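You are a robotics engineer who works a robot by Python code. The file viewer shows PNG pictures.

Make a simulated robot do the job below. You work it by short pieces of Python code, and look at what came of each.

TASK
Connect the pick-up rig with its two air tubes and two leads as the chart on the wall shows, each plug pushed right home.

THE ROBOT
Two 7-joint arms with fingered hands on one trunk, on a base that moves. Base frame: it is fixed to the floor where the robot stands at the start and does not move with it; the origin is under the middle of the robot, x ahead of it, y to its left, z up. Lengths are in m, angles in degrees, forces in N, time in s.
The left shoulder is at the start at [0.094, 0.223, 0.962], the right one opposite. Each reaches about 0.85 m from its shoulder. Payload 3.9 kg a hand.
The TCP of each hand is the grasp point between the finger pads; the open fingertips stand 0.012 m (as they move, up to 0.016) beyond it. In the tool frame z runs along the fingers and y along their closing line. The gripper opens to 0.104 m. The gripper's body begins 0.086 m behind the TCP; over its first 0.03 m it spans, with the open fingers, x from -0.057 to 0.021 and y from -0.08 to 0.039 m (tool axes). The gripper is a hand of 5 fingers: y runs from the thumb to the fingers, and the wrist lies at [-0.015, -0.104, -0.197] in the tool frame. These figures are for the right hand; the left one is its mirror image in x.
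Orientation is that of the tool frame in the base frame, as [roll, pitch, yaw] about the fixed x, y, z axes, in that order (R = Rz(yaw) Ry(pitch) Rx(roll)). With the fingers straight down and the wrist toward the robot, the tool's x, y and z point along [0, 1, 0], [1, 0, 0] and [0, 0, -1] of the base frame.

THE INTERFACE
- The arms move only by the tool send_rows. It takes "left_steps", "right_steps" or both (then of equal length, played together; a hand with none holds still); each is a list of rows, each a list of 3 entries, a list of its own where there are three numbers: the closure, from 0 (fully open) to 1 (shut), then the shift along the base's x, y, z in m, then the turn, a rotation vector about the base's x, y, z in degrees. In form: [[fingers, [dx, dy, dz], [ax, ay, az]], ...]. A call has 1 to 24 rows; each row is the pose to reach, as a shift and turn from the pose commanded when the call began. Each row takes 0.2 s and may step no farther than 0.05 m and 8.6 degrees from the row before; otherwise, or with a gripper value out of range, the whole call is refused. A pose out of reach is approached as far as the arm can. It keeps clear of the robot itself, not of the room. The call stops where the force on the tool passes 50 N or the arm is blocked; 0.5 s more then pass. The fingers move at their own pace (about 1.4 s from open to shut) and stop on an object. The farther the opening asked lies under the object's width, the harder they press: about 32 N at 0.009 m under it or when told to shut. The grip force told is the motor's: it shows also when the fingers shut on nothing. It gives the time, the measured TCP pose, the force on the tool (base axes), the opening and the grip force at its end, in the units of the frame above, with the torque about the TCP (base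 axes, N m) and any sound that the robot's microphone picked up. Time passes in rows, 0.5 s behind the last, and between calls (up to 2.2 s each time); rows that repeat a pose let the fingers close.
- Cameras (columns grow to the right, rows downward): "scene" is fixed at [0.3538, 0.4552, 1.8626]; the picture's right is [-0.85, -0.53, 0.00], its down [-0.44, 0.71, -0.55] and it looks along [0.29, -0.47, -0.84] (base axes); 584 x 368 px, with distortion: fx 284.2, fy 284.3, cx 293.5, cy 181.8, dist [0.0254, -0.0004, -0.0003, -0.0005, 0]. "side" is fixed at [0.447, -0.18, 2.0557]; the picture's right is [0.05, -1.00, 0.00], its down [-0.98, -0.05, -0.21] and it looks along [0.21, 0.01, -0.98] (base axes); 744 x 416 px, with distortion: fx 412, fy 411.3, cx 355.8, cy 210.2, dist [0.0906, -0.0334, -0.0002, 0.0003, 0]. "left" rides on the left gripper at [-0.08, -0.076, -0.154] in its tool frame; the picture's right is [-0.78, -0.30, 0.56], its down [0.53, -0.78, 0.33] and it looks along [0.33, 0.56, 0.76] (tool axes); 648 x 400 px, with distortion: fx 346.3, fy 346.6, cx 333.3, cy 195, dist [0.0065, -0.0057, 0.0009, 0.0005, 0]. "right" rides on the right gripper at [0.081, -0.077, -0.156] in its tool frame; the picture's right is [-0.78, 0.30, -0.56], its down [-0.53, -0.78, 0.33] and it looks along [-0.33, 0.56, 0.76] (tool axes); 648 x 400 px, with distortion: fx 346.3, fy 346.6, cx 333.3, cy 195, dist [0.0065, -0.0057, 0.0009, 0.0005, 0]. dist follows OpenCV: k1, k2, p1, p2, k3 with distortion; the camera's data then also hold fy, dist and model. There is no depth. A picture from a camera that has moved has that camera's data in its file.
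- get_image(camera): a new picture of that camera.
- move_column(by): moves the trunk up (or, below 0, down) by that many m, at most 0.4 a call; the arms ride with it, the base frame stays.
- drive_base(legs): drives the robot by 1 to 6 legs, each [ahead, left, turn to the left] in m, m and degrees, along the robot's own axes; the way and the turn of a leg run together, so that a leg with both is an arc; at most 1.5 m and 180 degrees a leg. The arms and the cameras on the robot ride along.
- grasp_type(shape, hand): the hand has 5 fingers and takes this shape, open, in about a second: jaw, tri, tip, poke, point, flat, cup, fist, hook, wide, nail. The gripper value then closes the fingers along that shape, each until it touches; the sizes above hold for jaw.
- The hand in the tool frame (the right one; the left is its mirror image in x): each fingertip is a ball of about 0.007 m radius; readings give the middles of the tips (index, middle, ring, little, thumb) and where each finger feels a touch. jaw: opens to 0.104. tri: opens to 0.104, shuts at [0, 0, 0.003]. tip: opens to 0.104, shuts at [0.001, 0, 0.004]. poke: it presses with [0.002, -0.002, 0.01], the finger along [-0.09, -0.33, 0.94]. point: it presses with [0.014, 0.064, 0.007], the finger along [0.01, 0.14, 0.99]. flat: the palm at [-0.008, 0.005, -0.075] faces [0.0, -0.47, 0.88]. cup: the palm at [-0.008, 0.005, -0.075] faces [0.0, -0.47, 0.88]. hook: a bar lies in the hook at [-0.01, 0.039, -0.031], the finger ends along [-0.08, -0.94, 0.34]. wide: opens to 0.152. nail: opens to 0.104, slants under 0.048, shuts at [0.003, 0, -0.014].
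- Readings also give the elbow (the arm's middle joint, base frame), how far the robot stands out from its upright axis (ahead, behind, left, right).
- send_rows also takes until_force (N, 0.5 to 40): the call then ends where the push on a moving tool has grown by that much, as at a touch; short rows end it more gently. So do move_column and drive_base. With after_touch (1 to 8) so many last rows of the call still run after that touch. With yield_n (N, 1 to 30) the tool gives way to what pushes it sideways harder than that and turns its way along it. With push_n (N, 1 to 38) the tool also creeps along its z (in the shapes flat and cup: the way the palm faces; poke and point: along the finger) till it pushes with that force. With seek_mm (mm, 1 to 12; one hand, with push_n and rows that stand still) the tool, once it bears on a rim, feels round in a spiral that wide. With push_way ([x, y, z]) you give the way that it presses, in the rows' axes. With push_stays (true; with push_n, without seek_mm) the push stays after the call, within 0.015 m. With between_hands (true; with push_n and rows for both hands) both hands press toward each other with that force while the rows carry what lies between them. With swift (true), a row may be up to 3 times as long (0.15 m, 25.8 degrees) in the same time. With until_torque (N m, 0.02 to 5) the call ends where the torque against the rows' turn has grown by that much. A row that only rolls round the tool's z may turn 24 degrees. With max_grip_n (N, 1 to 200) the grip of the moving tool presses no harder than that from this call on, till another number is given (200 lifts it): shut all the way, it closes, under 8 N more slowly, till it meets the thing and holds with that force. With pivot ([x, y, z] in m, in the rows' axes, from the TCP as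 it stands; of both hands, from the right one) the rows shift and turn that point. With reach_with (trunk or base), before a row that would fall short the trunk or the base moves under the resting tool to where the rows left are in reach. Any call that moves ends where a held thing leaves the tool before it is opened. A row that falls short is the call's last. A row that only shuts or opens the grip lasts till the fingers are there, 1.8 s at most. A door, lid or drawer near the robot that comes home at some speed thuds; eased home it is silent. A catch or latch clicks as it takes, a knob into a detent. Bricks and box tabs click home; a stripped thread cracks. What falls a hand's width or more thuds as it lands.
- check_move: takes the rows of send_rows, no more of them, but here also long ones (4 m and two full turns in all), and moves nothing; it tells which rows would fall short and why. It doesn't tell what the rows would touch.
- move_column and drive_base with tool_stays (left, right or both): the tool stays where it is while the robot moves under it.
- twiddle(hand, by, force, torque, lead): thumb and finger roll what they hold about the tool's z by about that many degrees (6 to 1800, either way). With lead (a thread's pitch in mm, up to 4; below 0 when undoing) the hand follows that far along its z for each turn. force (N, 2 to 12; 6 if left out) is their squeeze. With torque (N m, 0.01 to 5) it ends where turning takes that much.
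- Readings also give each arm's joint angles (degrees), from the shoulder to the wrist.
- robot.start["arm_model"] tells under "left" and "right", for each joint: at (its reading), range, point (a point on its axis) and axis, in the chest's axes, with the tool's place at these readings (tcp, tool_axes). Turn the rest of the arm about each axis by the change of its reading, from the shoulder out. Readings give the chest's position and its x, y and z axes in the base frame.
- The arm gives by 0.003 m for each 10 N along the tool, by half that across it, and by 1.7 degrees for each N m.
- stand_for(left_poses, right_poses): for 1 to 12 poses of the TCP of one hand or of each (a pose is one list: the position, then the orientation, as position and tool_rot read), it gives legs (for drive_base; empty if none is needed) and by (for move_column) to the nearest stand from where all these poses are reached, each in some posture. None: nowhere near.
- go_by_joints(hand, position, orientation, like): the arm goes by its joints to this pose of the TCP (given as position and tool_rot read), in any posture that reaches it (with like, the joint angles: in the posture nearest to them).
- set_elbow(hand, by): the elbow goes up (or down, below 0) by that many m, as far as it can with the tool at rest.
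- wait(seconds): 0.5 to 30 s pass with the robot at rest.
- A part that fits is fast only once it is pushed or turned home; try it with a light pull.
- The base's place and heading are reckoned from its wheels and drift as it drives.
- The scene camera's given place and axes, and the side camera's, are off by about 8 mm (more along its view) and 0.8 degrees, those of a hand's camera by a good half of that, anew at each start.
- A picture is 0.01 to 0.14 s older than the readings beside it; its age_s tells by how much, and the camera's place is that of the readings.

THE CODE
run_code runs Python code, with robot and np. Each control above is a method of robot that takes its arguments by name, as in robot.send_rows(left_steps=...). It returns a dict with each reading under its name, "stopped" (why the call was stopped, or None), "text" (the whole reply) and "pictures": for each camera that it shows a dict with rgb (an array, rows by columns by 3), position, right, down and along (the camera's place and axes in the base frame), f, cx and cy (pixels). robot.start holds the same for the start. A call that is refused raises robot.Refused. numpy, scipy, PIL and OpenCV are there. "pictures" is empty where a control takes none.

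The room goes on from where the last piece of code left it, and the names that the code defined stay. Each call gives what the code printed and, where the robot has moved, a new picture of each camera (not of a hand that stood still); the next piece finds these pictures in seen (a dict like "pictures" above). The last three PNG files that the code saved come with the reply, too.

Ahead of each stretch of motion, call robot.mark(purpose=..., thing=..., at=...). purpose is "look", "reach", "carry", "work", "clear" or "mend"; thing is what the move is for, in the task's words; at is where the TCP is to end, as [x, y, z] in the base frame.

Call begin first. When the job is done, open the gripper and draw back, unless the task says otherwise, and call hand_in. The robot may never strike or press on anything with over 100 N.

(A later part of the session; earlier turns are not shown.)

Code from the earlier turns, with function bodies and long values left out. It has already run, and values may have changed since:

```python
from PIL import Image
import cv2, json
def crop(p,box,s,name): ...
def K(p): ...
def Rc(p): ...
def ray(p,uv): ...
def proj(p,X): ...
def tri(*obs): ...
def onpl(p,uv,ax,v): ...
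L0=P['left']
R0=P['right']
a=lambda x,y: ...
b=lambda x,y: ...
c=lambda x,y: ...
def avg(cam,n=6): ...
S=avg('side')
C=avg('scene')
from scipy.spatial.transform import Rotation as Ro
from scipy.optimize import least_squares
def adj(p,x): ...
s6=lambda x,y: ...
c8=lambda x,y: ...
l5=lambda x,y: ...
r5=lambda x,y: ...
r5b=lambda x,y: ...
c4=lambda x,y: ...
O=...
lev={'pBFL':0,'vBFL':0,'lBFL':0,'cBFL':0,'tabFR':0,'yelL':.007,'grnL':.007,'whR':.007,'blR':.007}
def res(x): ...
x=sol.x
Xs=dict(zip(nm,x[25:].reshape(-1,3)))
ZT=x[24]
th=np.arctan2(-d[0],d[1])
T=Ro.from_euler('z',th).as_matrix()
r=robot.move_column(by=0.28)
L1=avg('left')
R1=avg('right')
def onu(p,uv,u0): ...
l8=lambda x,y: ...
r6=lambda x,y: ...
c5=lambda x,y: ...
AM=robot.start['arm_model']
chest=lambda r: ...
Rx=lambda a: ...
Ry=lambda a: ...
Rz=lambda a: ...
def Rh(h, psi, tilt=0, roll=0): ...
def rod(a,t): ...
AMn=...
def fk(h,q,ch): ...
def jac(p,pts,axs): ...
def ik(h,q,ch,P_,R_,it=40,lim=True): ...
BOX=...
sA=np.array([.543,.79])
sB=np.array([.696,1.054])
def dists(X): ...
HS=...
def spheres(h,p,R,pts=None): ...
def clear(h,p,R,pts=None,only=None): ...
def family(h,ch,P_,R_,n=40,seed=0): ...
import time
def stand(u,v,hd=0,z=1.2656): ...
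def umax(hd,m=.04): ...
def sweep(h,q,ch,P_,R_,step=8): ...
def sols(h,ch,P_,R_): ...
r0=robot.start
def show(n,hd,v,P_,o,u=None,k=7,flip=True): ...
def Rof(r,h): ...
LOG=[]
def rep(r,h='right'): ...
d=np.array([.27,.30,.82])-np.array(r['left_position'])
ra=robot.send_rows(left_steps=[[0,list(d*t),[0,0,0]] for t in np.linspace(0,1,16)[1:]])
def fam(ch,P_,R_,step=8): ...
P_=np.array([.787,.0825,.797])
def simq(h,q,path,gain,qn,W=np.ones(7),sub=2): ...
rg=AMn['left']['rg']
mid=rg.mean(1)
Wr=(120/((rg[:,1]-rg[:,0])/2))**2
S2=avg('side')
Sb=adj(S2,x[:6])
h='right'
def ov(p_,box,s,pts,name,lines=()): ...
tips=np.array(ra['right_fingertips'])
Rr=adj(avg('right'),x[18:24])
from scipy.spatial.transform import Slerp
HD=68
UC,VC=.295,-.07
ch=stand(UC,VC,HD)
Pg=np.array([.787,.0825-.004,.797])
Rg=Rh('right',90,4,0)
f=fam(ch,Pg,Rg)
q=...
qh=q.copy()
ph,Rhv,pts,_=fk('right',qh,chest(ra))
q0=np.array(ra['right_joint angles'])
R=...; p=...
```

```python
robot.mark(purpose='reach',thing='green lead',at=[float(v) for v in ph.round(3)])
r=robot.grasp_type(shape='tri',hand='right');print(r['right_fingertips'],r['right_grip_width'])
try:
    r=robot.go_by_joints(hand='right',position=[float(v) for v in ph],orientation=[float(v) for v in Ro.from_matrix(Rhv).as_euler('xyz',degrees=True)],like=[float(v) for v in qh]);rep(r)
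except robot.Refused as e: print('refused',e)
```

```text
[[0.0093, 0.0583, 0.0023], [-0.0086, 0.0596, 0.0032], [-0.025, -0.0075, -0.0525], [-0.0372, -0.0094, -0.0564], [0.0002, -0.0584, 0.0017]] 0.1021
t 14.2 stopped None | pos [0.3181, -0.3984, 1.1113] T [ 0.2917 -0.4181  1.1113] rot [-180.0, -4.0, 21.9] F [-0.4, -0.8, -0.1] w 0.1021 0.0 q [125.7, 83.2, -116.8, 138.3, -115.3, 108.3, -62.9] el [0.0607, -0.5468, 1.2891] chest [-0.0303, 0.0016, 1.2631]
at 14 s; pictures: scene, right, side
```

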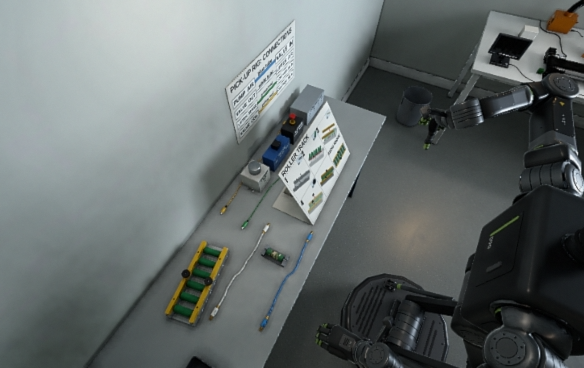

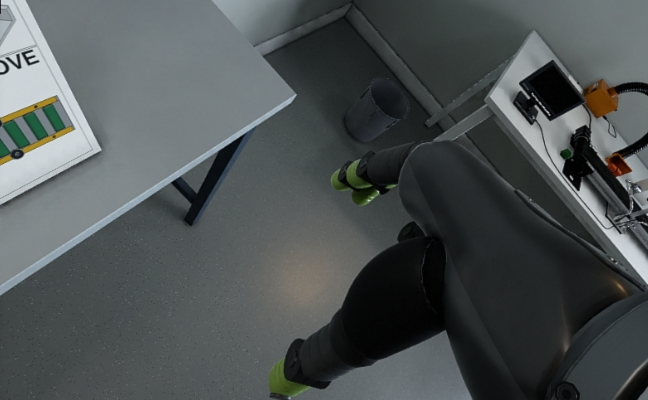

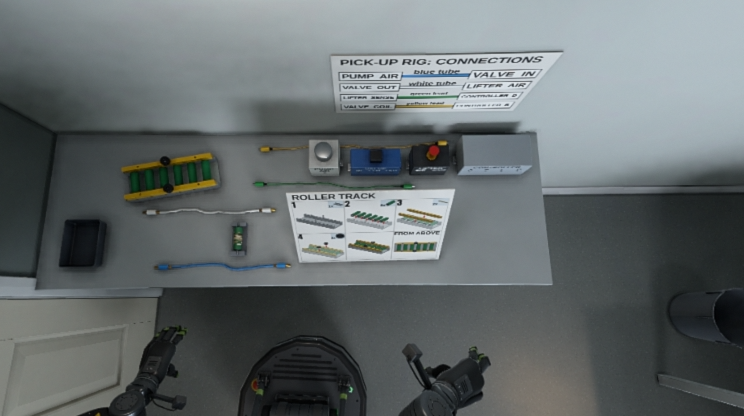

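```python
def leg_to(r,pos,hd):
    x0,y0,h0=r['robot x, y, heading'];dl=Rz(-h0)[:2,:2]@(np.array(pos[:2])-[x0,y0]);t=np.radians(hd-h0)
    if abs(t)>1e-4:
        V=np.array([[np.sin(t),np.cos(t)-1],[1-np.cos(t),np.sin(t)]])/t;dl=np.linalg.solve(V,dl)
    return [float(dl[0]),float(dl[1]),float(hd-h0)]
lg=leg_to(r,T@np.array([UC,VC,0]),HD+np.degrees(th));print(lg)
robot.mark(purpose='reach',thing='green lead',at=[float(v) for v in T@np.array([.787,.08,1.11])])
r=robot.drive_base(legs=[lg]);rep(r);print(r['robot x, y, heading'],T@np.array([UC,VC,0]))
```

```text
[0.22685530504551313, -0.229100777946594, 72.00386789350146]
t 17.5 stopped None | pos [0.7765, 0.128, 1.1098] T [0.7831 0.0776 1.1098] rot [-179.8, -3.9, 93.7] F [-0.7, 0.0, -0.5] w 0.1021 0.1 q [125.6, 83.2, -116.8, 138.3, -115.3, 108.2, -62.8] el [0.835, -0.1612, 1.2915] chest [0.2879, -0.0766, 1.2632]
    cut short : leg 1
[0.2981, -0.0453, 71.6] [ 0.2989 -0.0508  0.    ]
at 18 s; pictures: scene, right, left, side
```

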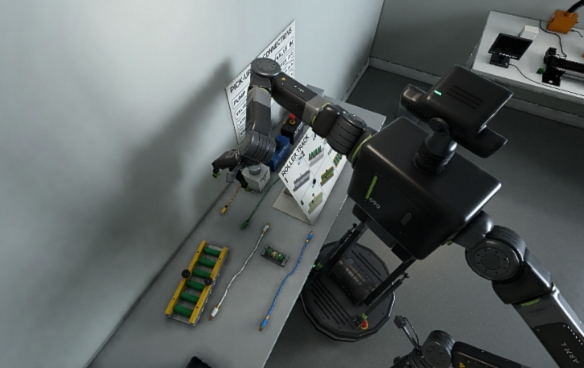

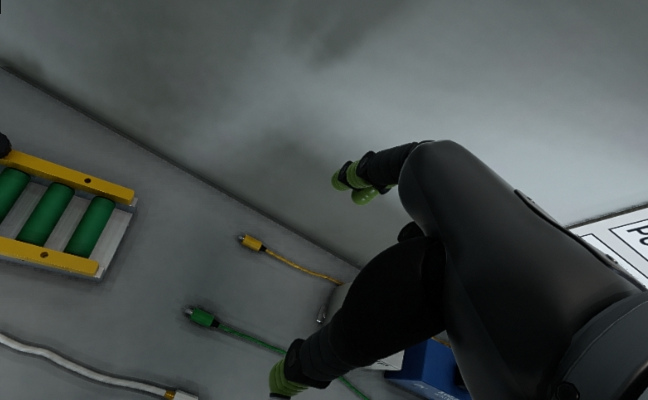

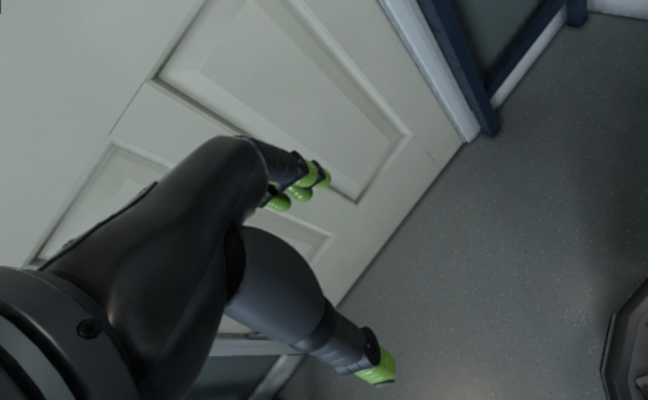

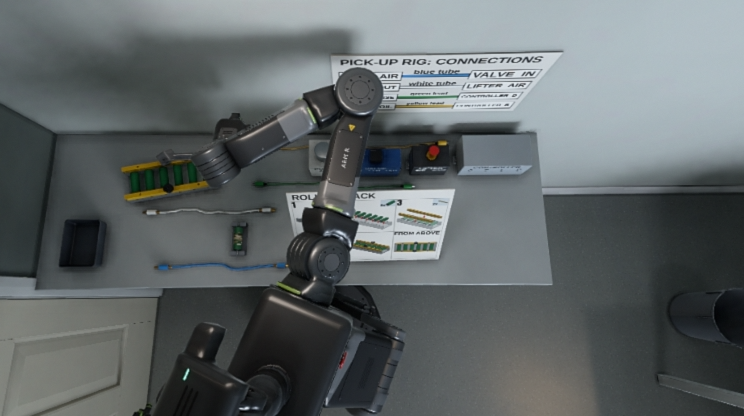

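```python
print(r['text'])
S3=avg('side');C3=avg('scene');R3=avg('right')
dd=np.abs(S3['rgb'].astype(int)-S2['rgb']).max(2).clip(0,80)*3
Image.fromarray(dd.astype(np.uint8)).resize((1488,832)).save('a.png')
crop(C3,(200,40,440,350),4,'b.png')
Rr=adj(R3,np.zeros(6))
ov(Rr,(100,200,500,400),3.5,[Xs[n] for n in('yelL','grnL','whR','pBFL','pTFL','vTFL','vBFL','plate')],'c.png')
```

```text
time: 17.5
left_position: [0.1006, 0.2999, 0.8198]
left_tool_rot: [179.8, 0.0, 161.8]
left_force: [0.0, 0.3, -0.9]
left_ft_torque: [0.01, -0.01, 0.02]
left_grip_width: 0.1038
left_finger_force: 0.0
left_shape: jaw
left_fingertips: [[-0.0069, 0.0579, 0.003], [0.0105, 0.0596, 0.0043], [0.0282, 0.0595, -0.0002], [0.0423, 0.0569, -0.0191], [0.0002, -0.0589, 0.0019]]
left_joint angles: [30.6, 77.6, -88.5, 129.8, -6.5, -52.3, 93.7]
left_elbow: [-0.197, 0.1772, 1.1862]
right_position: [0.7765, 0.128, 1.1098]
right_tool_rot: [-179.8, -3.9, 93.7]
right_force: [-0.7, 0.0, -0.5]
right_ft_torque: [0.01, 0.02, 0.04]
right_grip_width: 0.1021
right_finger_force: 0.1
right_shape: tri
right_fingertips: [[0.0093, 0.0583, 0.0023], [-0.0086, 0.0596, 0.0032], [-0.025, -0.0066, -0.0554], [-0.0361, -0.0086, -0.0622], [-0.0003, -0.06, 0.0018]]
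right_joint angles: [125.6, 83.2, -116.8, 138.3, -115.3, 108.2, -62.8]
right_elbow: [0.835, -0.1612, 1.2915]
trunk travel left (down, up): [-0.378, 0.014]
robot x, y, heading: [0.2981, -0.0453, 71.6]
stands out: [0.36, 0.312, 0.604, 0.617]
chest position: [0.2879, -0.0766, 1.2632]
chest axes: [[0.315, 0.9491, -0.0018], [-0.9491, 0.315, 0.0013], [0.0018, 0.0013, 1.0]]
cut short: leg 1
at 18 s; pictures: a.png, b.png, c.png
```

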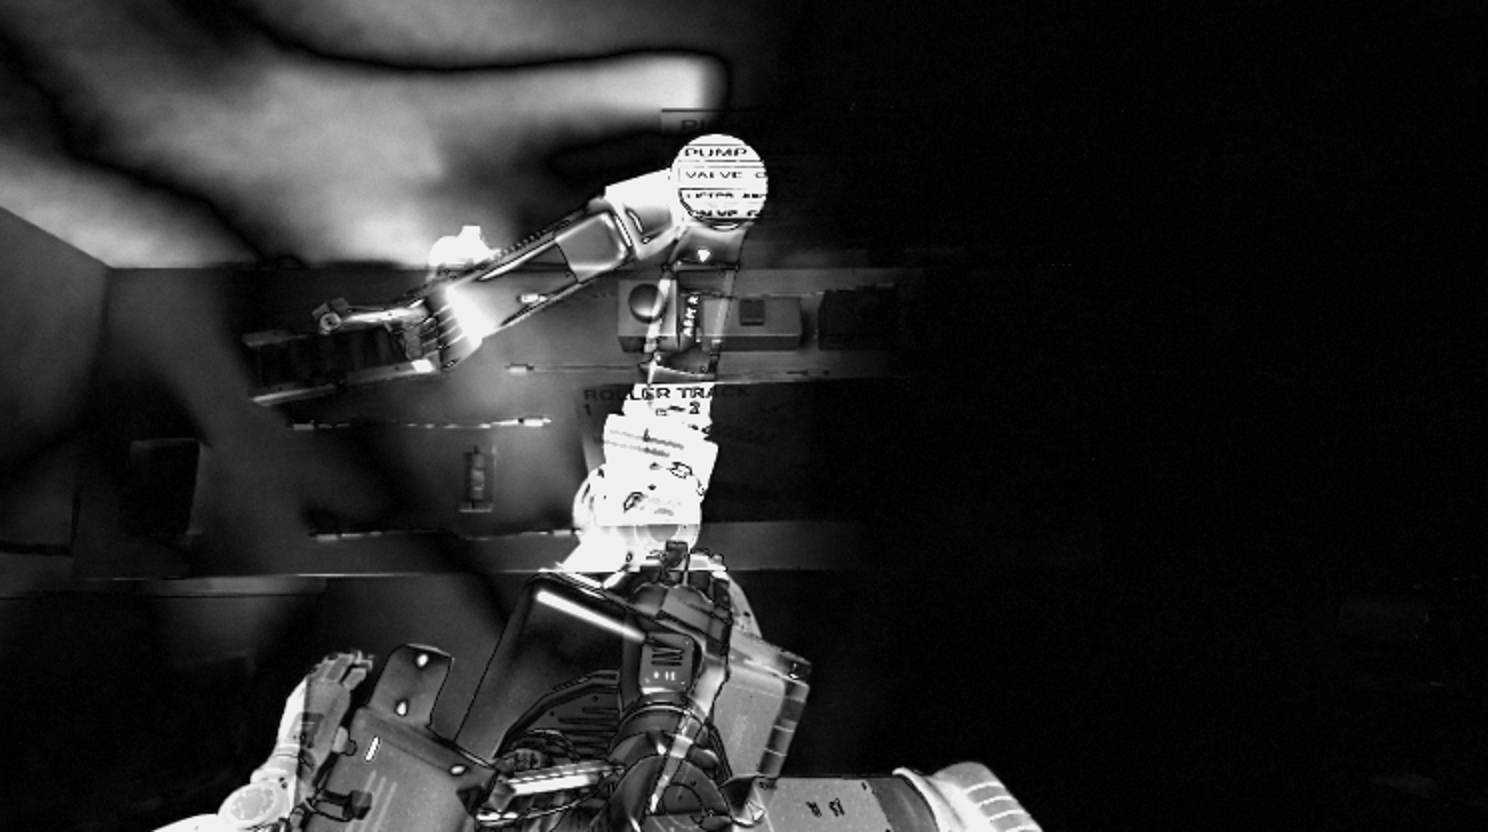

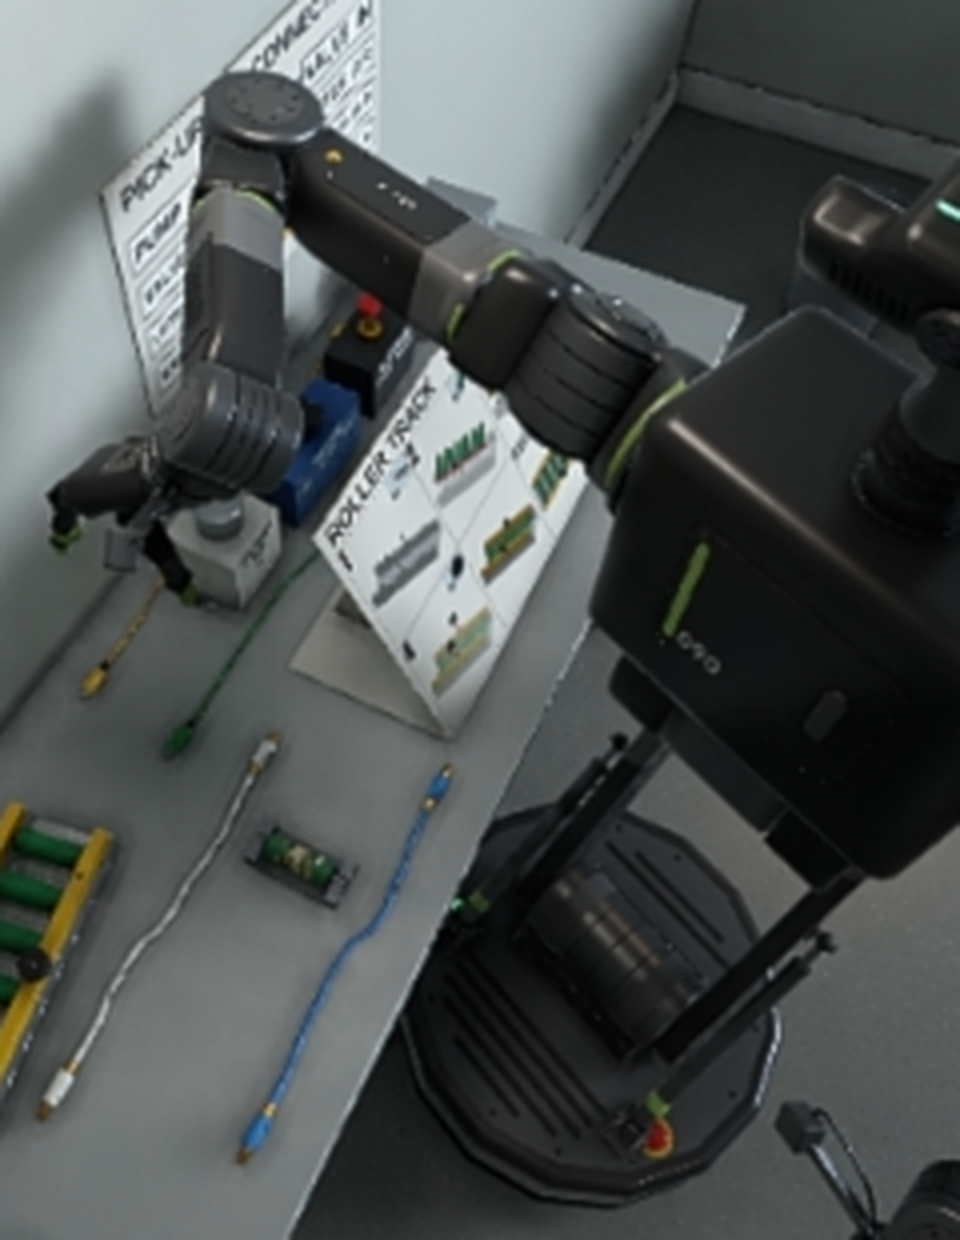

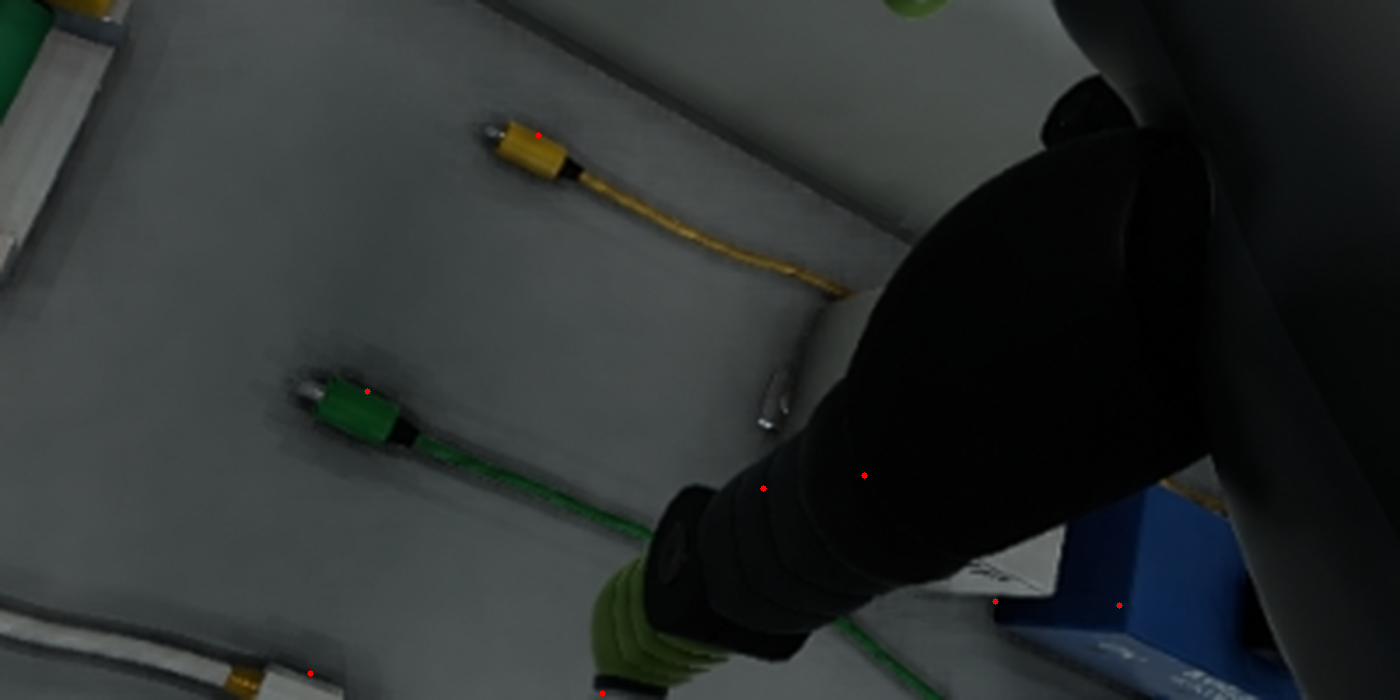

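```python
OFF=dict(R=np.eye(3),t=np.zeros(3))   # table frame = OFF applied to odometric table frame
def toT(p): return OFF['R']@(T.T@np.array(p))+OFF['t']
def toTR(R): return OFF['R']@T.T@R
def toB(p): return T@(OFF['R'].T@(np.array(p)-OFF['t']))
def toBR(R): return T@OFF['R'].T@R
def cur(h='right'): return toT(r[h+'_position']),toTR(Rof(r,h))
def chT(rr=None):
    c_=chest(rr or r);return toT(c_[0]),toTR(c_[1])
from scipy.interpolate import PchipInterpolator
def path(wps,step=.04,ang=7.,ease=True,start=None,n=None):
    # wps: list of (p,R) in table frame; smooth rows through them
    p0,R0_=start or cur();ps=[p0]+[np.array(w[0],float) for w in wps];Rs=[R0_]+[w[1] for w in wps]
    seg=[max(np.linalg.norm(ps[i+1]-ps[i])/step,np.degrees(Ro.from_matrix(Rs[i+1]@Rs[i].T).magnitude())/ang,1e-3) for i in range(len(wps))]
    s=np.r_[0,np.cumsum(seg)];fp=PchipInterpolator(s,np.array(ps));sl=Slerp(s,Ro.from_matrix(np.array(Rs)))
    N=n or int(np.ceil(s[-1]+(1 if ease else 0)))
    while True:
        w=np.ones(N)
        if ease and N>2:w[0]=.55;w[-1]=.45
        t=np.clip(np.cumsum(w)/w.sum()*s[-1],0,s[-1]);out=[(fp(k),sl(k).as_matrix()) for k in t]
        pp=np.array([p0]+[o[0] for o in out]);aa=[np.degrees(Ro.from_matrix(a_[1]@b_[1].T).magnitude()) for a_,b_ in zip(out,[(p0,R0_)]+out)]
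        if np.linalg.norm(np.diff(pp,axis=0),axis=1).max()<.0495 and max(aa)<8.5: return out
        N+=1
def sim(pth,q=None,ch=None,v=True,gain=0):
    q=np.array(r['right_joint angles'] if q is None else q,float);ch=ch or chT();worst=(9,)
    for i,(p_,R_) in enumerate(pth):
        q=simq('right',q,[(ch,p_,R_)],gain,AMn['right']['at']);p,R,pts,axs=fk('right',q,ch);c_=clear('right',p,R,pts);e=np.linalg.norm(p-p_)
        if v and (i%v==0 or i==len(pth)-1):print(i,p_.round(3),q.round(0),pts[3].round(2),c_,clear('right',p,R,pts,only=('fore','elbow','upper','wrist')),'MISS %.3f'%e if e>.002 else '')
        worst=min(worst,c_)
    return q,worst
G=dict(c=0.)
def rows(pth,cl=None):
    p0,R0_=cur();cl=G['c'] if cl is None else cl
    cl=np.linspace(G['c'],cl,len(pth)+1)[1:] if np.isscalar(cl) else cl
    return [[float(c_),[float(k) for k in toB(p_)-toB(p0)],[float(k) for k in Ro.from_matrix(toBR(R_)@toBR(R0_).T).as_rotvec(degrees=True)]] for c_,(p_,R_) in zip(cl,pth)]
def go(pth,cl=None,purpose=None,thing=None,**kw):
    global r
    if purpose: robot.mark(purpose=purpose,thing=thing,at=[float(k) for k in toB(pth[-1][0]).round(4)])
    rw=rows(pth,cl);r=robot.send_rows(right_steps=rw,**kw);G['c']=rw[-1][0];rep(r)
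    p,R,pts,_=fk('right',r['right_joint angles'],chT());print('   now',cur()[0].round(4),'aim',np.round(pth[-1][0],4),'elbow',pts[3].round(2),clear('right',p,R,pts,only=('fore','elbow','upper','wrist')))
VIEWS={}
def snap(name,n=4):
    p=avg('right',n);p['r']={k:v for k,v in r.items() if k!='pictures'};VIEWS[name]=p;return p
snap('g0')
pth=path([([.783,.080,.90],Rg)]);sim(pth,v=2)
go(pth,.70,'reach','green lead');print(r['right_fingertips']);snap('g1')
ov(VIEWS['g1'],(0,0,648,400),2.2,[Xs[n] for n in('yelL','grnL','whR','pBFL','pTFL','vTFL','vBFL','plate')]+[np.array(r['right_position'])+Rof(r,'right')@t for t in np.array(r['right_fingertips'])],'a.png')
```

```text
0 [0.783 0.078 1.091] [ 123.   83. -119.  138. -119.  106.  -62.] [ 0.82 -0.22  1.28] (0.072, 'elbow', 'wall') (0.072, 'elbow', 'wall') 
2 [0.783 0.079 1.021] [ 114.   82. -127.  138. -130.   97.  -54.] [ 0.82 -0.21  1.28] (0.07, 'elbow', 'wall') (0.07, 'elbow', 'wall') 
4 [0.783 0.079 0.951] [ 104.   77. -133.  133. -140.   89.  -45.] [ 0.83 -0.18  1.27] (0.066, 'elbow', 'wall') (0.066, 'elbow', 'wall') 
6 [0.783 0.08  0.9  ] [  97.   72. -136.  128. -145.   83.  -37.] [ 0.83 -0.15  1.26] (0.049, 'fore', 'sheet') (0.049, 'fore', 'sheet') 
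t 20.0 stopped None | pos [0.7728, 0.1319, 0.9018] T [0.7797 0.0817 0.9018] rot [-179.9, -4.0, 93.7] F [-0.3, -0.4, -0.2] w 0.0332 0.1 q [89.3, 73.4, -127.3, 128.8, -146.0, 85.5, -39.7] el [0.8351, -0.1014, 1.2504] chest [0.2873, -0.0774, 1.2628]
    right joints allow a turn about the tool's z of : [250.0, -30.0]
   now [0.7797 0.0817 0.9018] aim [0.783 0.08  0.9  ] elbow [ 0.83 -0.16  1.25] (0.047, 'fore', 'sheet')
[[0.0089, 0.022, 0.0044], [-0.0092, 0.0228, 0.003], [-0.025, -0.0066, -0.0554], [-0.0361, -0.0086, -0.0622], [0.0, -0.0223, 0.0017]]
at 20 s; pictures: scene, right, side, a.png
```

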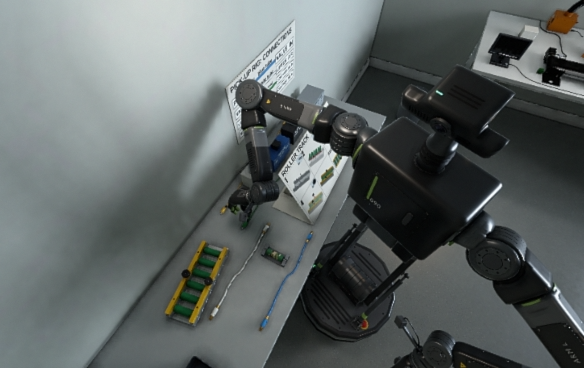

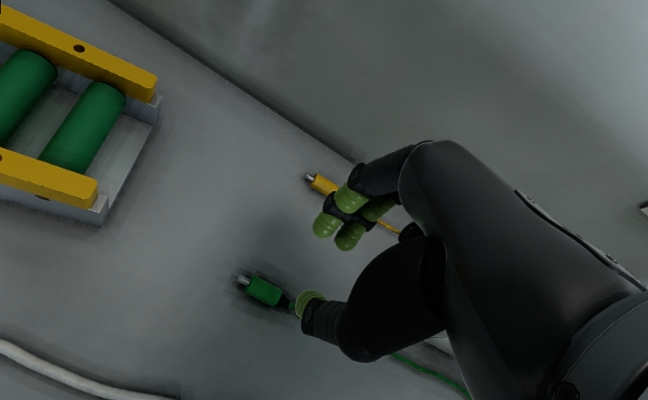

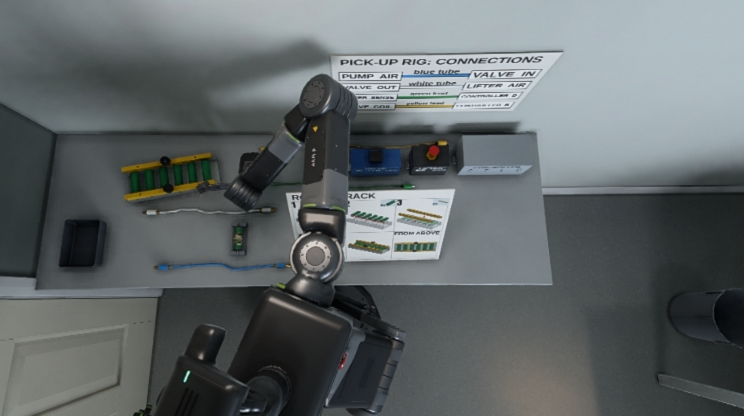

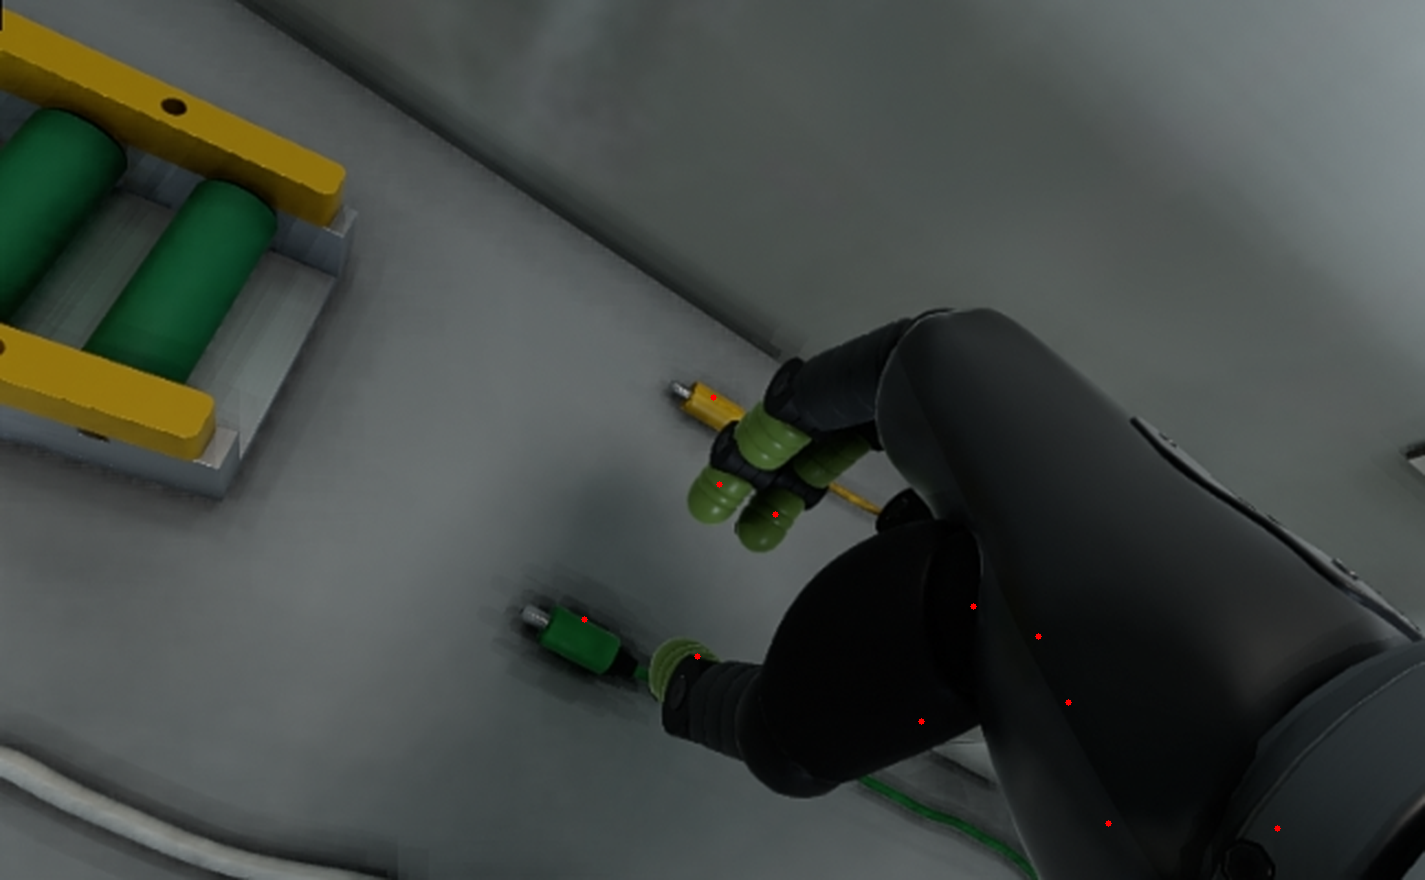

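```python
def grid(p,box,s,name,gam=.7,marks=(),gs=10):
    im=(255*(p['rgb']/255.)**gam).astype(np.uint8)
    im=np.array(Image.fromarray(im).crop(box).resize((int((box[2]-box[0])*s),int((box[3]-box[1])*s)),Image.BICUBIC))
    for gx in range((box[0]//gs+1)*gs,box[2],gs):
        X=int((gx+.5-box[0])*s);cv2.line(im,(X,0),(X,8),(255,255,0),1)
        if gx%(2*gs)==0:cv2.putText(im,str(gx),(X-14,22),0,.45,(255,255,0),1)
    for gy in range((box[1]//gs+1)*gs,box[3],gs):
        Y=int((gy+.5-box[1])*s);cv2.line(im,(0,Y),(8,Y),(255,255,0),1)
        if gy%(2*gs)==0:cv2.putText(im,str(gy),(10,Y+4),0,.45,(255,255,0),1)
    for m in marks:
        c_=tuple(((np.array(m[:2])+.5-box[:2])*s).round().astype(int).tolist());cv2.circle(im,c_,2,(255,0,0),-1)
        if len(m)>2:cv2.circle(im,c_,int(m[2]*s),(255,0,255),1)
    Image.fromarray(im).save(name)
grid(VIEWS['g1'],(220,160,380,340),7,'a.png')
grid(VIEWS['g0'],(170,140,400,340),6,'b.png')
grid(VIEWS['g0'],(330,320,490,400),8,'c.png')
```

```text
at 20 s; pictures: a.png, b.png, c.png
```

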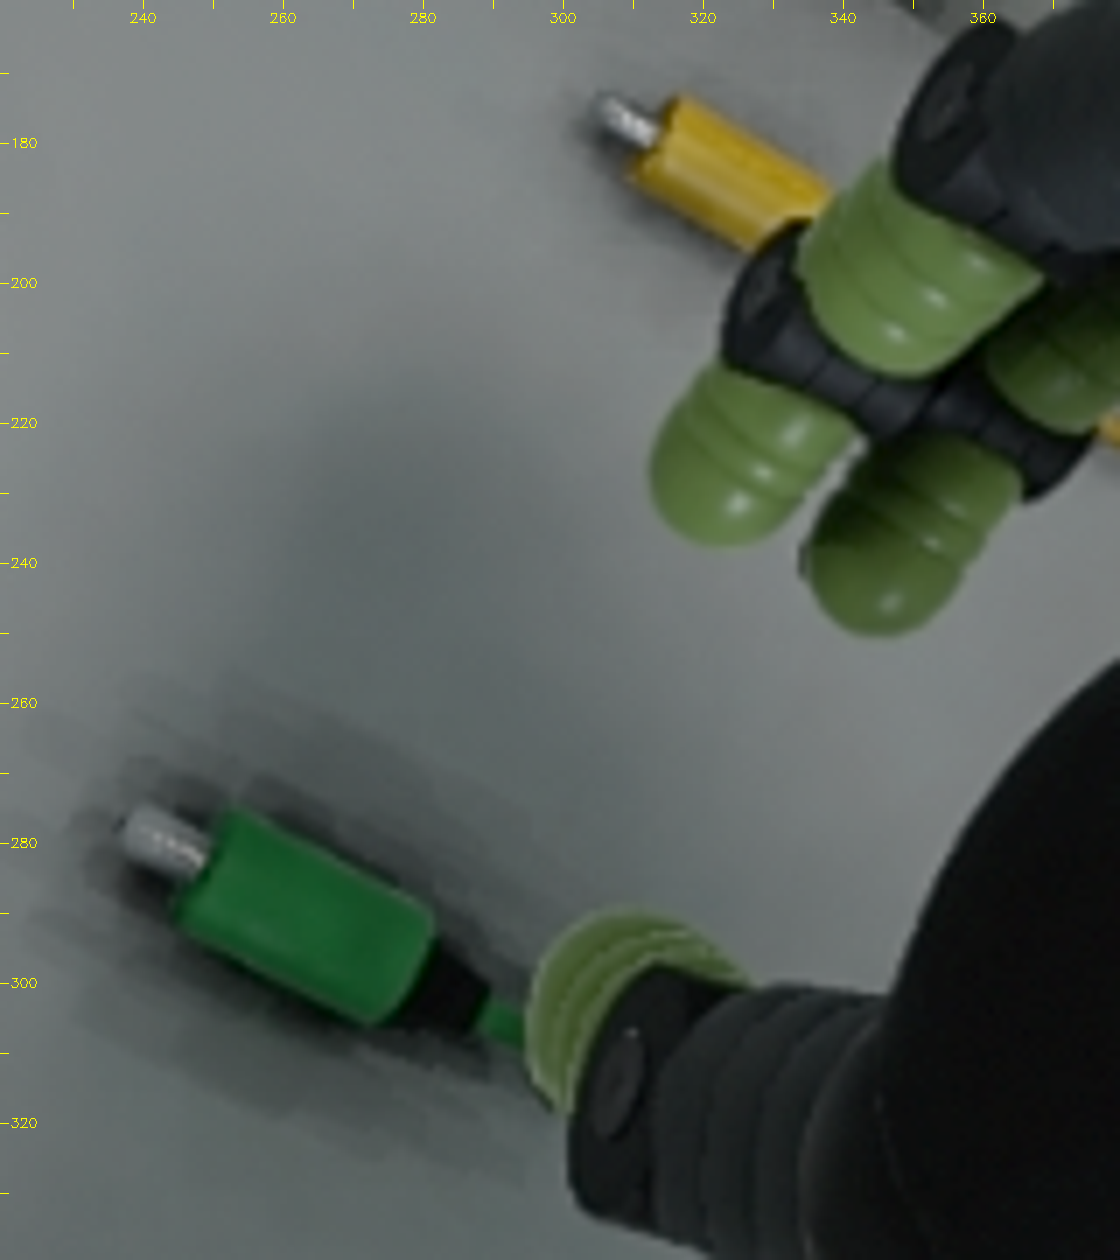

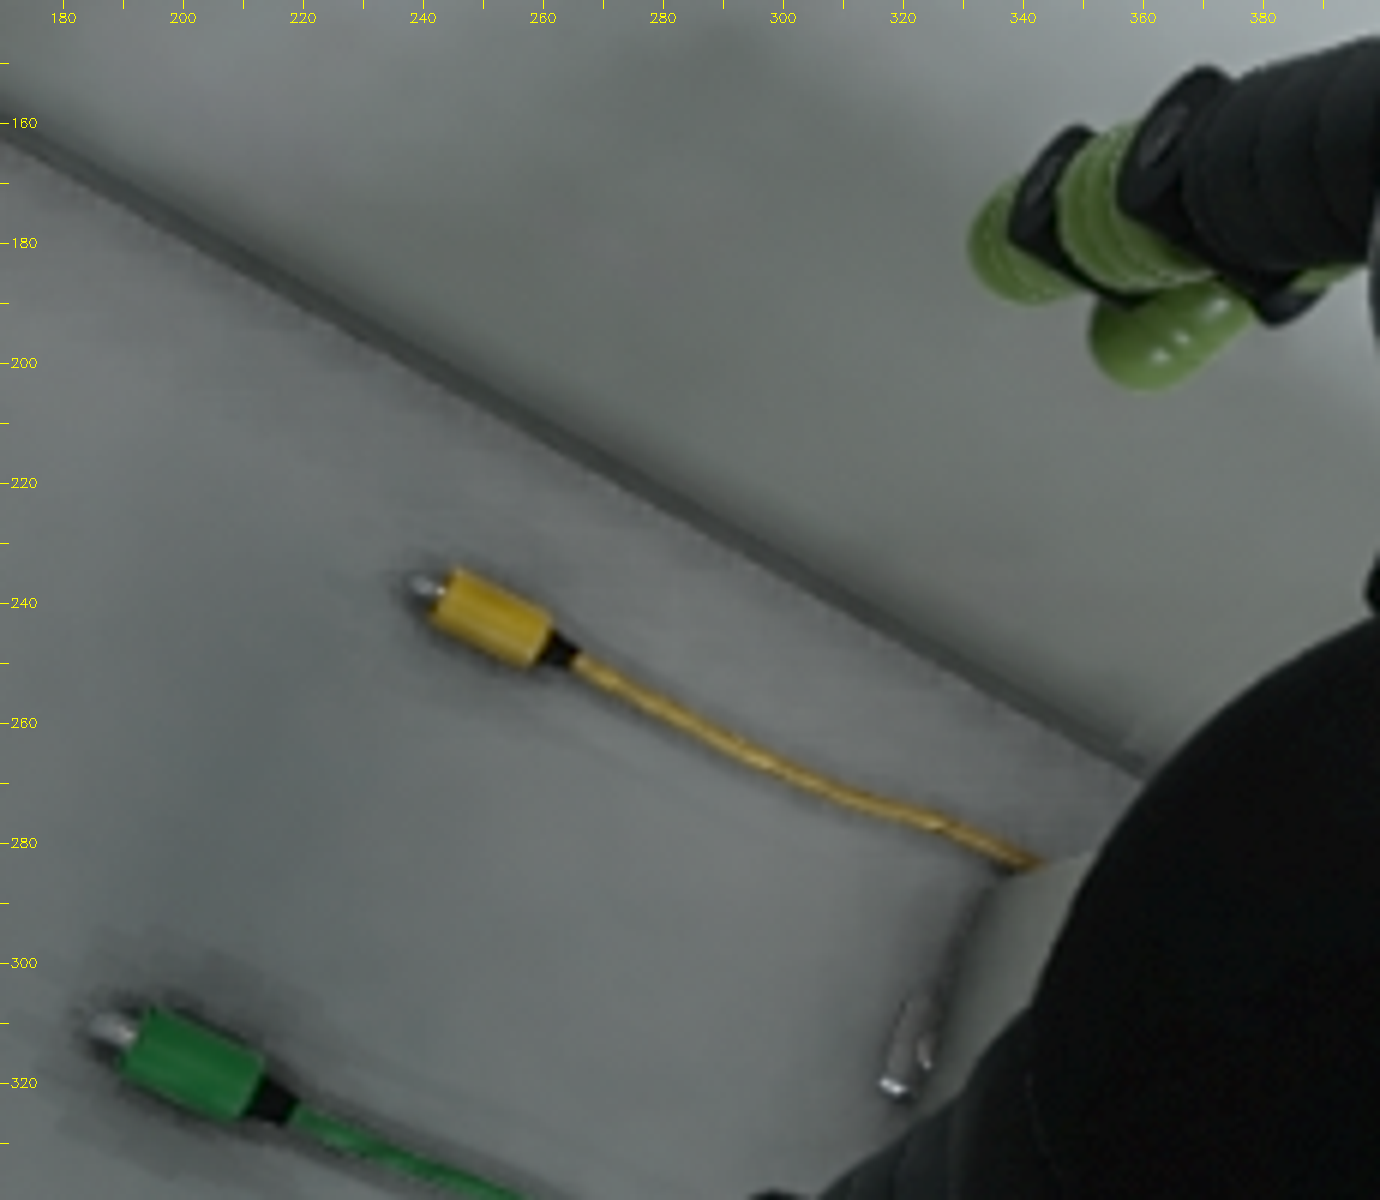

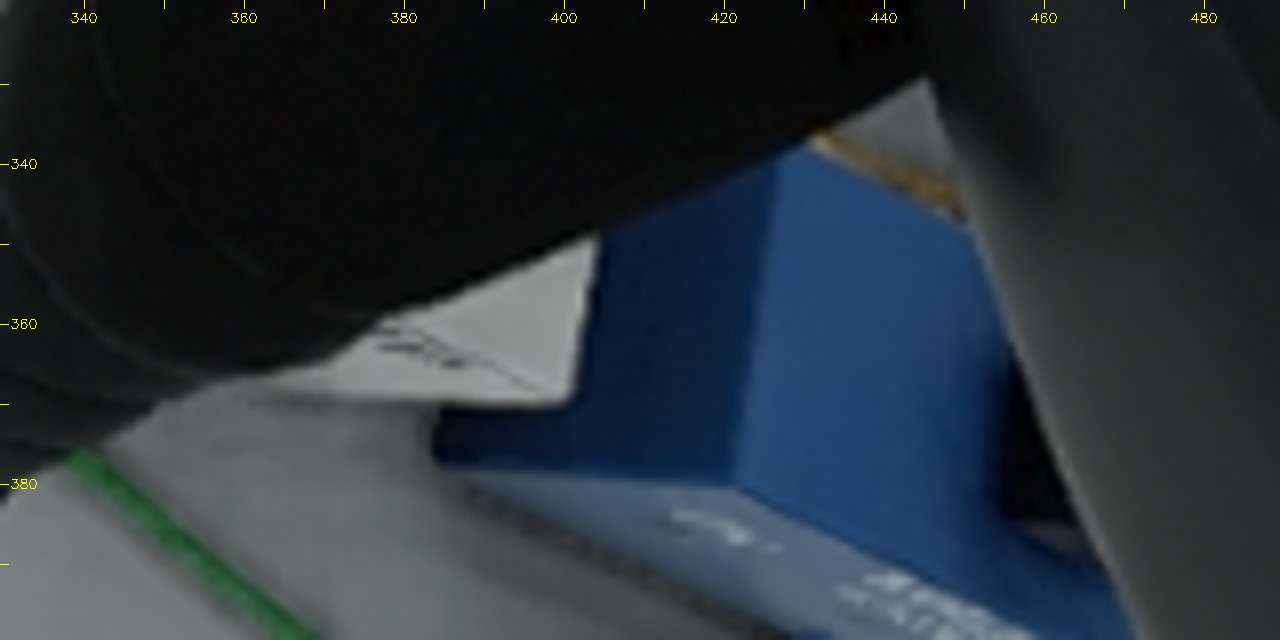

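```python
def px(box,s): return lambda X,Y:(box[0]+X/s-.5,box[1]+Y/s-.5)
L0['r']=R0['r']={k:v for k,v in r0.items() if k!='pictures'}
r1=[l for l in [dict(left_position=[0.5162,0.2442,1.4059],left_tool_rot=[179.9,-0.3,90.0],right_position=[0.412,-0.1484,1.3568],right_tool_rot=[-179.7,-0.2,90.0])]][0]
L1['r']=R1['r']=r1
V={'S':(S,'S',0),'C':(C,'C',0),'L':(L0,'left',0),'R':(R0,'right',0),'L1':(L1,'left',0),'R1':(R1,'right',0),'g0':(VIEWS['g0'],'right',1),'g1':(VIEWS['g1'],'right',1)}
def add(view,d):
    for n,uv in d.items(): O.setdefault(n,{})[view]=uv
add('L1',{'pTFL':l8(403,866),'pTFR':l8(762,612),'pTBL':l8(162,672),'pBFL':l8(438,1022),'vTFL':l8(918,503),'vTBL':l8(724,382),'shTL':l8(628,882),'chBL':l8(287,127)})
add('R1',{'shTR':r6(1110,884),'tabFR':(200+1066/5-.5,280+511/5-.5),'shBR':(200+582/5-.5,280+124/5-.5)})
f_=px((170,140),6);add('g0',{'yelL':f_(493,618),'grnL':f_(193,1064)})
f_=px((330,320),8);add('g0',{'pTFR':f_(572,403),'vTFL':f_(733,486),'vBFL':f_(433,464)})
f_=px((220,160),7);add('g1',{'grnL':f_(307,917)})
TIPS=[(VIEWS['g1']['r']['right_fingertips'][0],f_(724,472)),(VIEWS['g1']['r']['right_fingertips'][1],f_(881,562))]
f_=px((170,140),6);TIPS+=[(VIEWS['g0']['r']['right_fingertips'][0],f_(1030,243)),(VIEWS['g0']['r']['right_fingertips'][1],f_(1148,333))]
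f_=px((240,110),4);TIPS+=[(ra['right_fingertips'][2],f_(582,388))]
def mount(p,h,m,nz=np.zeros(6),od=np.zeros(3)):
    Rt=Rof(p['r'],h);q=adj(p,np.r_[Rt@m[:3],Rt@m[3:]])
    tp=np.array(p['r'][h+'_position']);M=Ro.from_rotvec(nz[3:]).as_matrix();Z=Rz(np.degrees(od[2]));c0=np.array([.8,-.2,0])
    q['position']=Z@(tp+M@(q['position']-tp)+nz[:3]-c0)+c0+np.r_[od[:2],0]
    for k in('right','down','along'):q[k]=Z@M@q[k]
    return q
def toolcam(m):
    p=VIEWS['g1'];q=mount(p,'right',m);Rt=Rof(p['r'],'right');q['position']=Rt.T@(q['position']-np.array(p['r']['right_position']))
    for k in('right','down','along'):q[k]=Rt.T@q[k]
    return q
def fproj(p,X):
    Xc=(np.atleast_2d(X)-p['position'])@Rc(p).T;n=Xc[:,:2]/Xc[:,2:];r2=(n**2).sum(1);k1,k2,p1,p2,_=p['dist'];a_,b_=n.T;g=1+k1*r2+k2*r2*r2
    return np.c_[(a_*g+2*p1*a_*b_+p2*(r2+2*a_*a_))*p['f']+p['cx'],(b_*g+p1*(r2+2*b_*b_)+2*p2*a_*b_)*p['fy']+p['cy']]
FACE=['pTFL','pTFR','pBFL','vTFL','vTFR','vBFL','lTFL','lBFL','cTFL','cTFR','cBFL']
TOP=['pTFL','pTFR','pTBL','vTFL','vTFR','vTBL','lTFL','cTFL','cTFR','cTBL','cTBR'];PORTS=[];EXTRA=[]
BAs={}
def BA(verbose=True):
    global Xs,MR,CAM,ZT,OD
    vk=list(V);nm=[n for n in O if len(O[n])>1 or n in FACE];ns=max(v[2] for v in V.values())
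    keys=[('S',6),('C',6),('left',6),('right',6),('g',5)]+[('od%d'%i,3) for i in range(1,ns+1)]+[('nz'+k,6) for k in vk if k not in'SC']+[('X'+n,3) for n in nm]
    ix={};i=0
    for k,n in keys: ix[k]=slice(i,i+n);i+=n
    x0=np.zeros(i);x0[ix['g']]=[.784,.866,.8175,0,.821]
    for n in nm:
        if n in Xs:x0[ix['X'+n]]=Xs[n]
        else:
            k=list(O[n])[0];pc=V[k][0];x0[ix['X'+n]]=tri(*[(V[k][0],uv) for k,uv in O[n].items()])[0] if n not in FACE else T@onu(pc,O[n][k],.8175)
    for k in BAs:
        if k in ix:x0[ix[k]]=BAs[k]
    obs={k:([j for j,n in enumerate(nm) if k in O[n]],np.array([O[n][k] for n in nm if k in O[n]])) for k in vk}
    def cams_(x):
        return {k:(adj(p,x[ix[h]]) if h in'SC' else mount(p,h,x[ix[h]],x[ix['nz'+k]],x[ix['od%d'%st]] if st else np.zeros(3))) for k,(p,h,st) in V.items()}
    def res(x):
        cs_=cams_(x);X=x[ix['X'+nm[0]].start:].reshape(-1,3);o=[];zt,ztop,uf,dth,zp=x[ix['g']];U=(T@Rz(np.degrees(dth)))[:,0];c0=T@np.array([.8175,-.3,0])
        for k,f in(('S',1),('C',1),('left',.55),('right',.55)):o+=[x[ix[k]][:3]/(.006*f),x[ix[k]][3:]/np.radians(.6*f)]
        for i in range(1,ns+1):o.append(x[ix['od%d'%i]]/[.02,.02,.02])
        for k in vk:
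            if k not in'SC':o.append(x[ix['nz'+k]]/np.r_[[.0005]*3,[.0015]*3])
            if len(obs[k][0]):o.append(((fproj(cs_[k],X[obs[k][0]])-obs[k][1])/.55).ravel())
        tc=toolcam(x[ix['right']]);o.append(((fproj(tc,np.array([t[0] for t in TIPS]))-[t[1] for t in TIPS])/1.).ravel())
        o.append([(X[j,2]-zt-lev[n])/.001 for j,n in enumerate(nm) if n in lev]);o.append([(X[j,2]-ztop)/.0008 for j,n in enumerate(nm) if n in TOP])
        o.append([((X[j]-c0)@U-(uf-.8175))/.0006 for j,n in enumerate(nm) if n in FACE]);o.append([(X[j,2]-zp)/.0003 for j,n in enumerate(nm) if n in PORTS]+[(zp-.821)/.02])
        o.append([f(dict(zip(nm,X)),x[ix['g']]) for f in EXTRA])
        return np.concatenate(o)
    sol=least_squares(res,x0,loss='soft_l1',x_scale=.001,max_nfev=25);xx=sol.x
    for k in ix:BAs[k]=xx[ix[k]]
    Xs.update({n:xx[ix['X'+n]] for n in nm});MR=xx[ix['right']];CAM=cams_(xx);ZT=xx[ix['g']][0];OD={i:xx[ix['od%d'%i]] for i in range(1,ns+1)}
    if verbose:
        print('rms',np.sqrt(np.mean(sol.fun**2)).round(2),'mount',MR,'g',BAs['g'],'od',OD)
        for k in vk:
            if len(obs[k][0]) and k not in('S','C','L','R','L1','R1'):print('  ',k,{nm[j]:tuple(e.round(1).tolist()) for j,e in zip(obs[k][0],fproj(CAM[k],np.array([Xs[nm[j]] for j in obs[k][0]]))-obs[k][1])},BAs['nz'+k])
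        print('  tips',(fproj(toolcam(MR),np.array([t[0] for t in TIPS]))-[t[1] for t in TIPS]).round(1).tolist())
def setstand(od):
    Z=Rz(np.degrees(od[2]));c0=np.array([.8,-.2,0]);OFF['R']=Z;OFF['t']=T.T@(c0-Z@c0+np.r_[od[:2],0])
def tcam(p):
    # calibrated hand camera in the table frame, with the present stand's drift
    q=mount(p,'right',MR);q['position']=toT(q['position'])
    for k in('right','down','along'):q[k]=OFF['R']@T.T@q[k]
    return q
t0=time.time();BA();print(time.time()-t0);setstand(OD[1])
for n in('grnL','yelL','whR','blR','pTFL','pTFR','vTFL','shTL','shTR'):print(n,T.T@Xs[n])
print(cur()[0])
f_=px((220,160),7);pc=tcam(VIEWS['g1'])
q=np.array([onpl(pc,f_(*uv),2,ZT+.007) for uv in[(128,826),(208,867),(406,968),(480,1012),(307,917),(232,806),(176,915)]]);print(q,np.linalg.norm(np.diff(q,axis=0),axis=1))
```

```text
rms 0.49 mount [ 0.0004  0.0029 -0.0046 -0.0014 -0.0002 -0.0048] g [0.7927 0.8752 0.8172 0.0008 0.821 ] od {1: array([ 0.0043, -0.0022,  0.0001])}
   g0 {'pTFR': (-0.1, 0.0), 'vTFL': (-0.0, -0.1), 'vBFL': (0.1, -0.0), 'yelL': (0.1, 0.0), 'grnL': (0.2, 0.5)} [-0.0001 -0.0003 -0.     -0.0007  0.0004  0.    ]
   g1 {'grnL': (-0.2, -0.2)} [ 0.0001  0.0003 -0.      0.0002 -0.0001  0.    ]
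  tips [[-1.7, 0.3], [1.2, 1.0], [-0.7, -1.0], [0.3, -2.0], [1.5, 0.5]]
4.919973134994507
grnL [0.7866 0.0798 0.7997]
yelL [0.9032 0.0665 0.7995]
whR [0.7022 0.0545 0.8001]
blR [0.5309 0.0054 0.799 ]
pTFL [ 0.8171 -0.0842  0.8753]
pTFR [ 0.8172 -0.174   0.8752]
vTFL [ 0.817  -0.2101  0.8752]
shTL [ 0.6908 -0.0469  1.0617]
shTR [ 0.6961 -0.4713  1.0604]
[0.7838 0.0793 0.9018]
[[0.7864 0.1019 0.7997]
 [0.7863 0.0919 0.7997]
 [0.7862 0.0663 0.7997]
 [0.7855 0.0561 0.7997]
 [0.7863 0.0793 0.7997]
 [0.7935 0.0924 0.7997]
 [0.7802 0.0928 0.7997]] [0.01   0.0256 0.0102 0.0232 0.0149 0.0133]
at 20 s; pictures: none, as the robot has not moved
```

```python
def setz(dz):
    global sA,sB
    for k in BOX:
        if k!='wall':BOX[k][1][2]+=dz
    sA=sA+[0,dz];sB=sB+[0,dz]
setz(.007)
HS[0]=[.009,.03,-.03,.010];HS[4]=[.009,.033,-.06,.011]
Rg=Rh('right',90,4,-1)
for g in(0,.02,.04):
    q=simq('right',LOG[-2]['right_joint angles'],[(chT(),p_,R_) for p_,R_ in pth],g,AMn['right']['at']);print(g,q.round(0))
pth=path([([.7863,.074,.835],Rg)],step=.03);sim(pth+[(np.array([.7863,.074,.82]),Rg),(np.array([.7863,.074,.803]),Rg)],v=1,gain=.02)
```

```text
0 [  96.   71. -136.  128. -145.   84.  -37.]
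0.02 [ 102.   68. -143.  128. -144.   82.  -34.]
0.04 [ 105.   67. -147.  128. -143.   80.  -32.]
0 [0.784 0.078 0.89 ] [  89.   72. -130.  127. -147.   84.  -38.] [ 0.83 -0.15  1.25] (0.035, 'fore', 'sheet') (0.035, 'fore', 'sheet') 
1 [0.785 0.077 0.867] [  88.   69. -133.  125. -149.   82.  -34.] [ 0.83 -0.14  1.24] (0.024, 'fore', 'sheet') (0.024, 'fore', 'sheet') 
2 [0.786 0.075 0.845] [  86.   66. -136.  122. -151.   80.  -30.] [ 0.83 -0.12  1.24] (0.018, 'fore', 'sheet') (0.018, 'fore', 'sheet') 
3 [0.786 0.074 0.835] [  86.   64. -138.  120. -152.   78.  -27.] [ 0.83 -0.11  1.24] (0.017, 'fore', 'sheet') (0.017, 'fore', 'sheet') 
4 [0.786 0.074 0.82 ] [  85.   61. -141.  118. -152.   76.  -24.] [ 0.83 -0.1   1.23] (0.016, 'fore', 'sheet') (0.016, 'fore', 'sheet') 
5 [0.786 0.074 0.803] [  84.   58. -143.  115. -153.   74.  -21.] [ 0.83 -0.08  1.23] (0.017, 'fore', 'sheet') (0.017, 'fore', 'sheet')
at 20 s; pictures: none, as the robot has not moved
```

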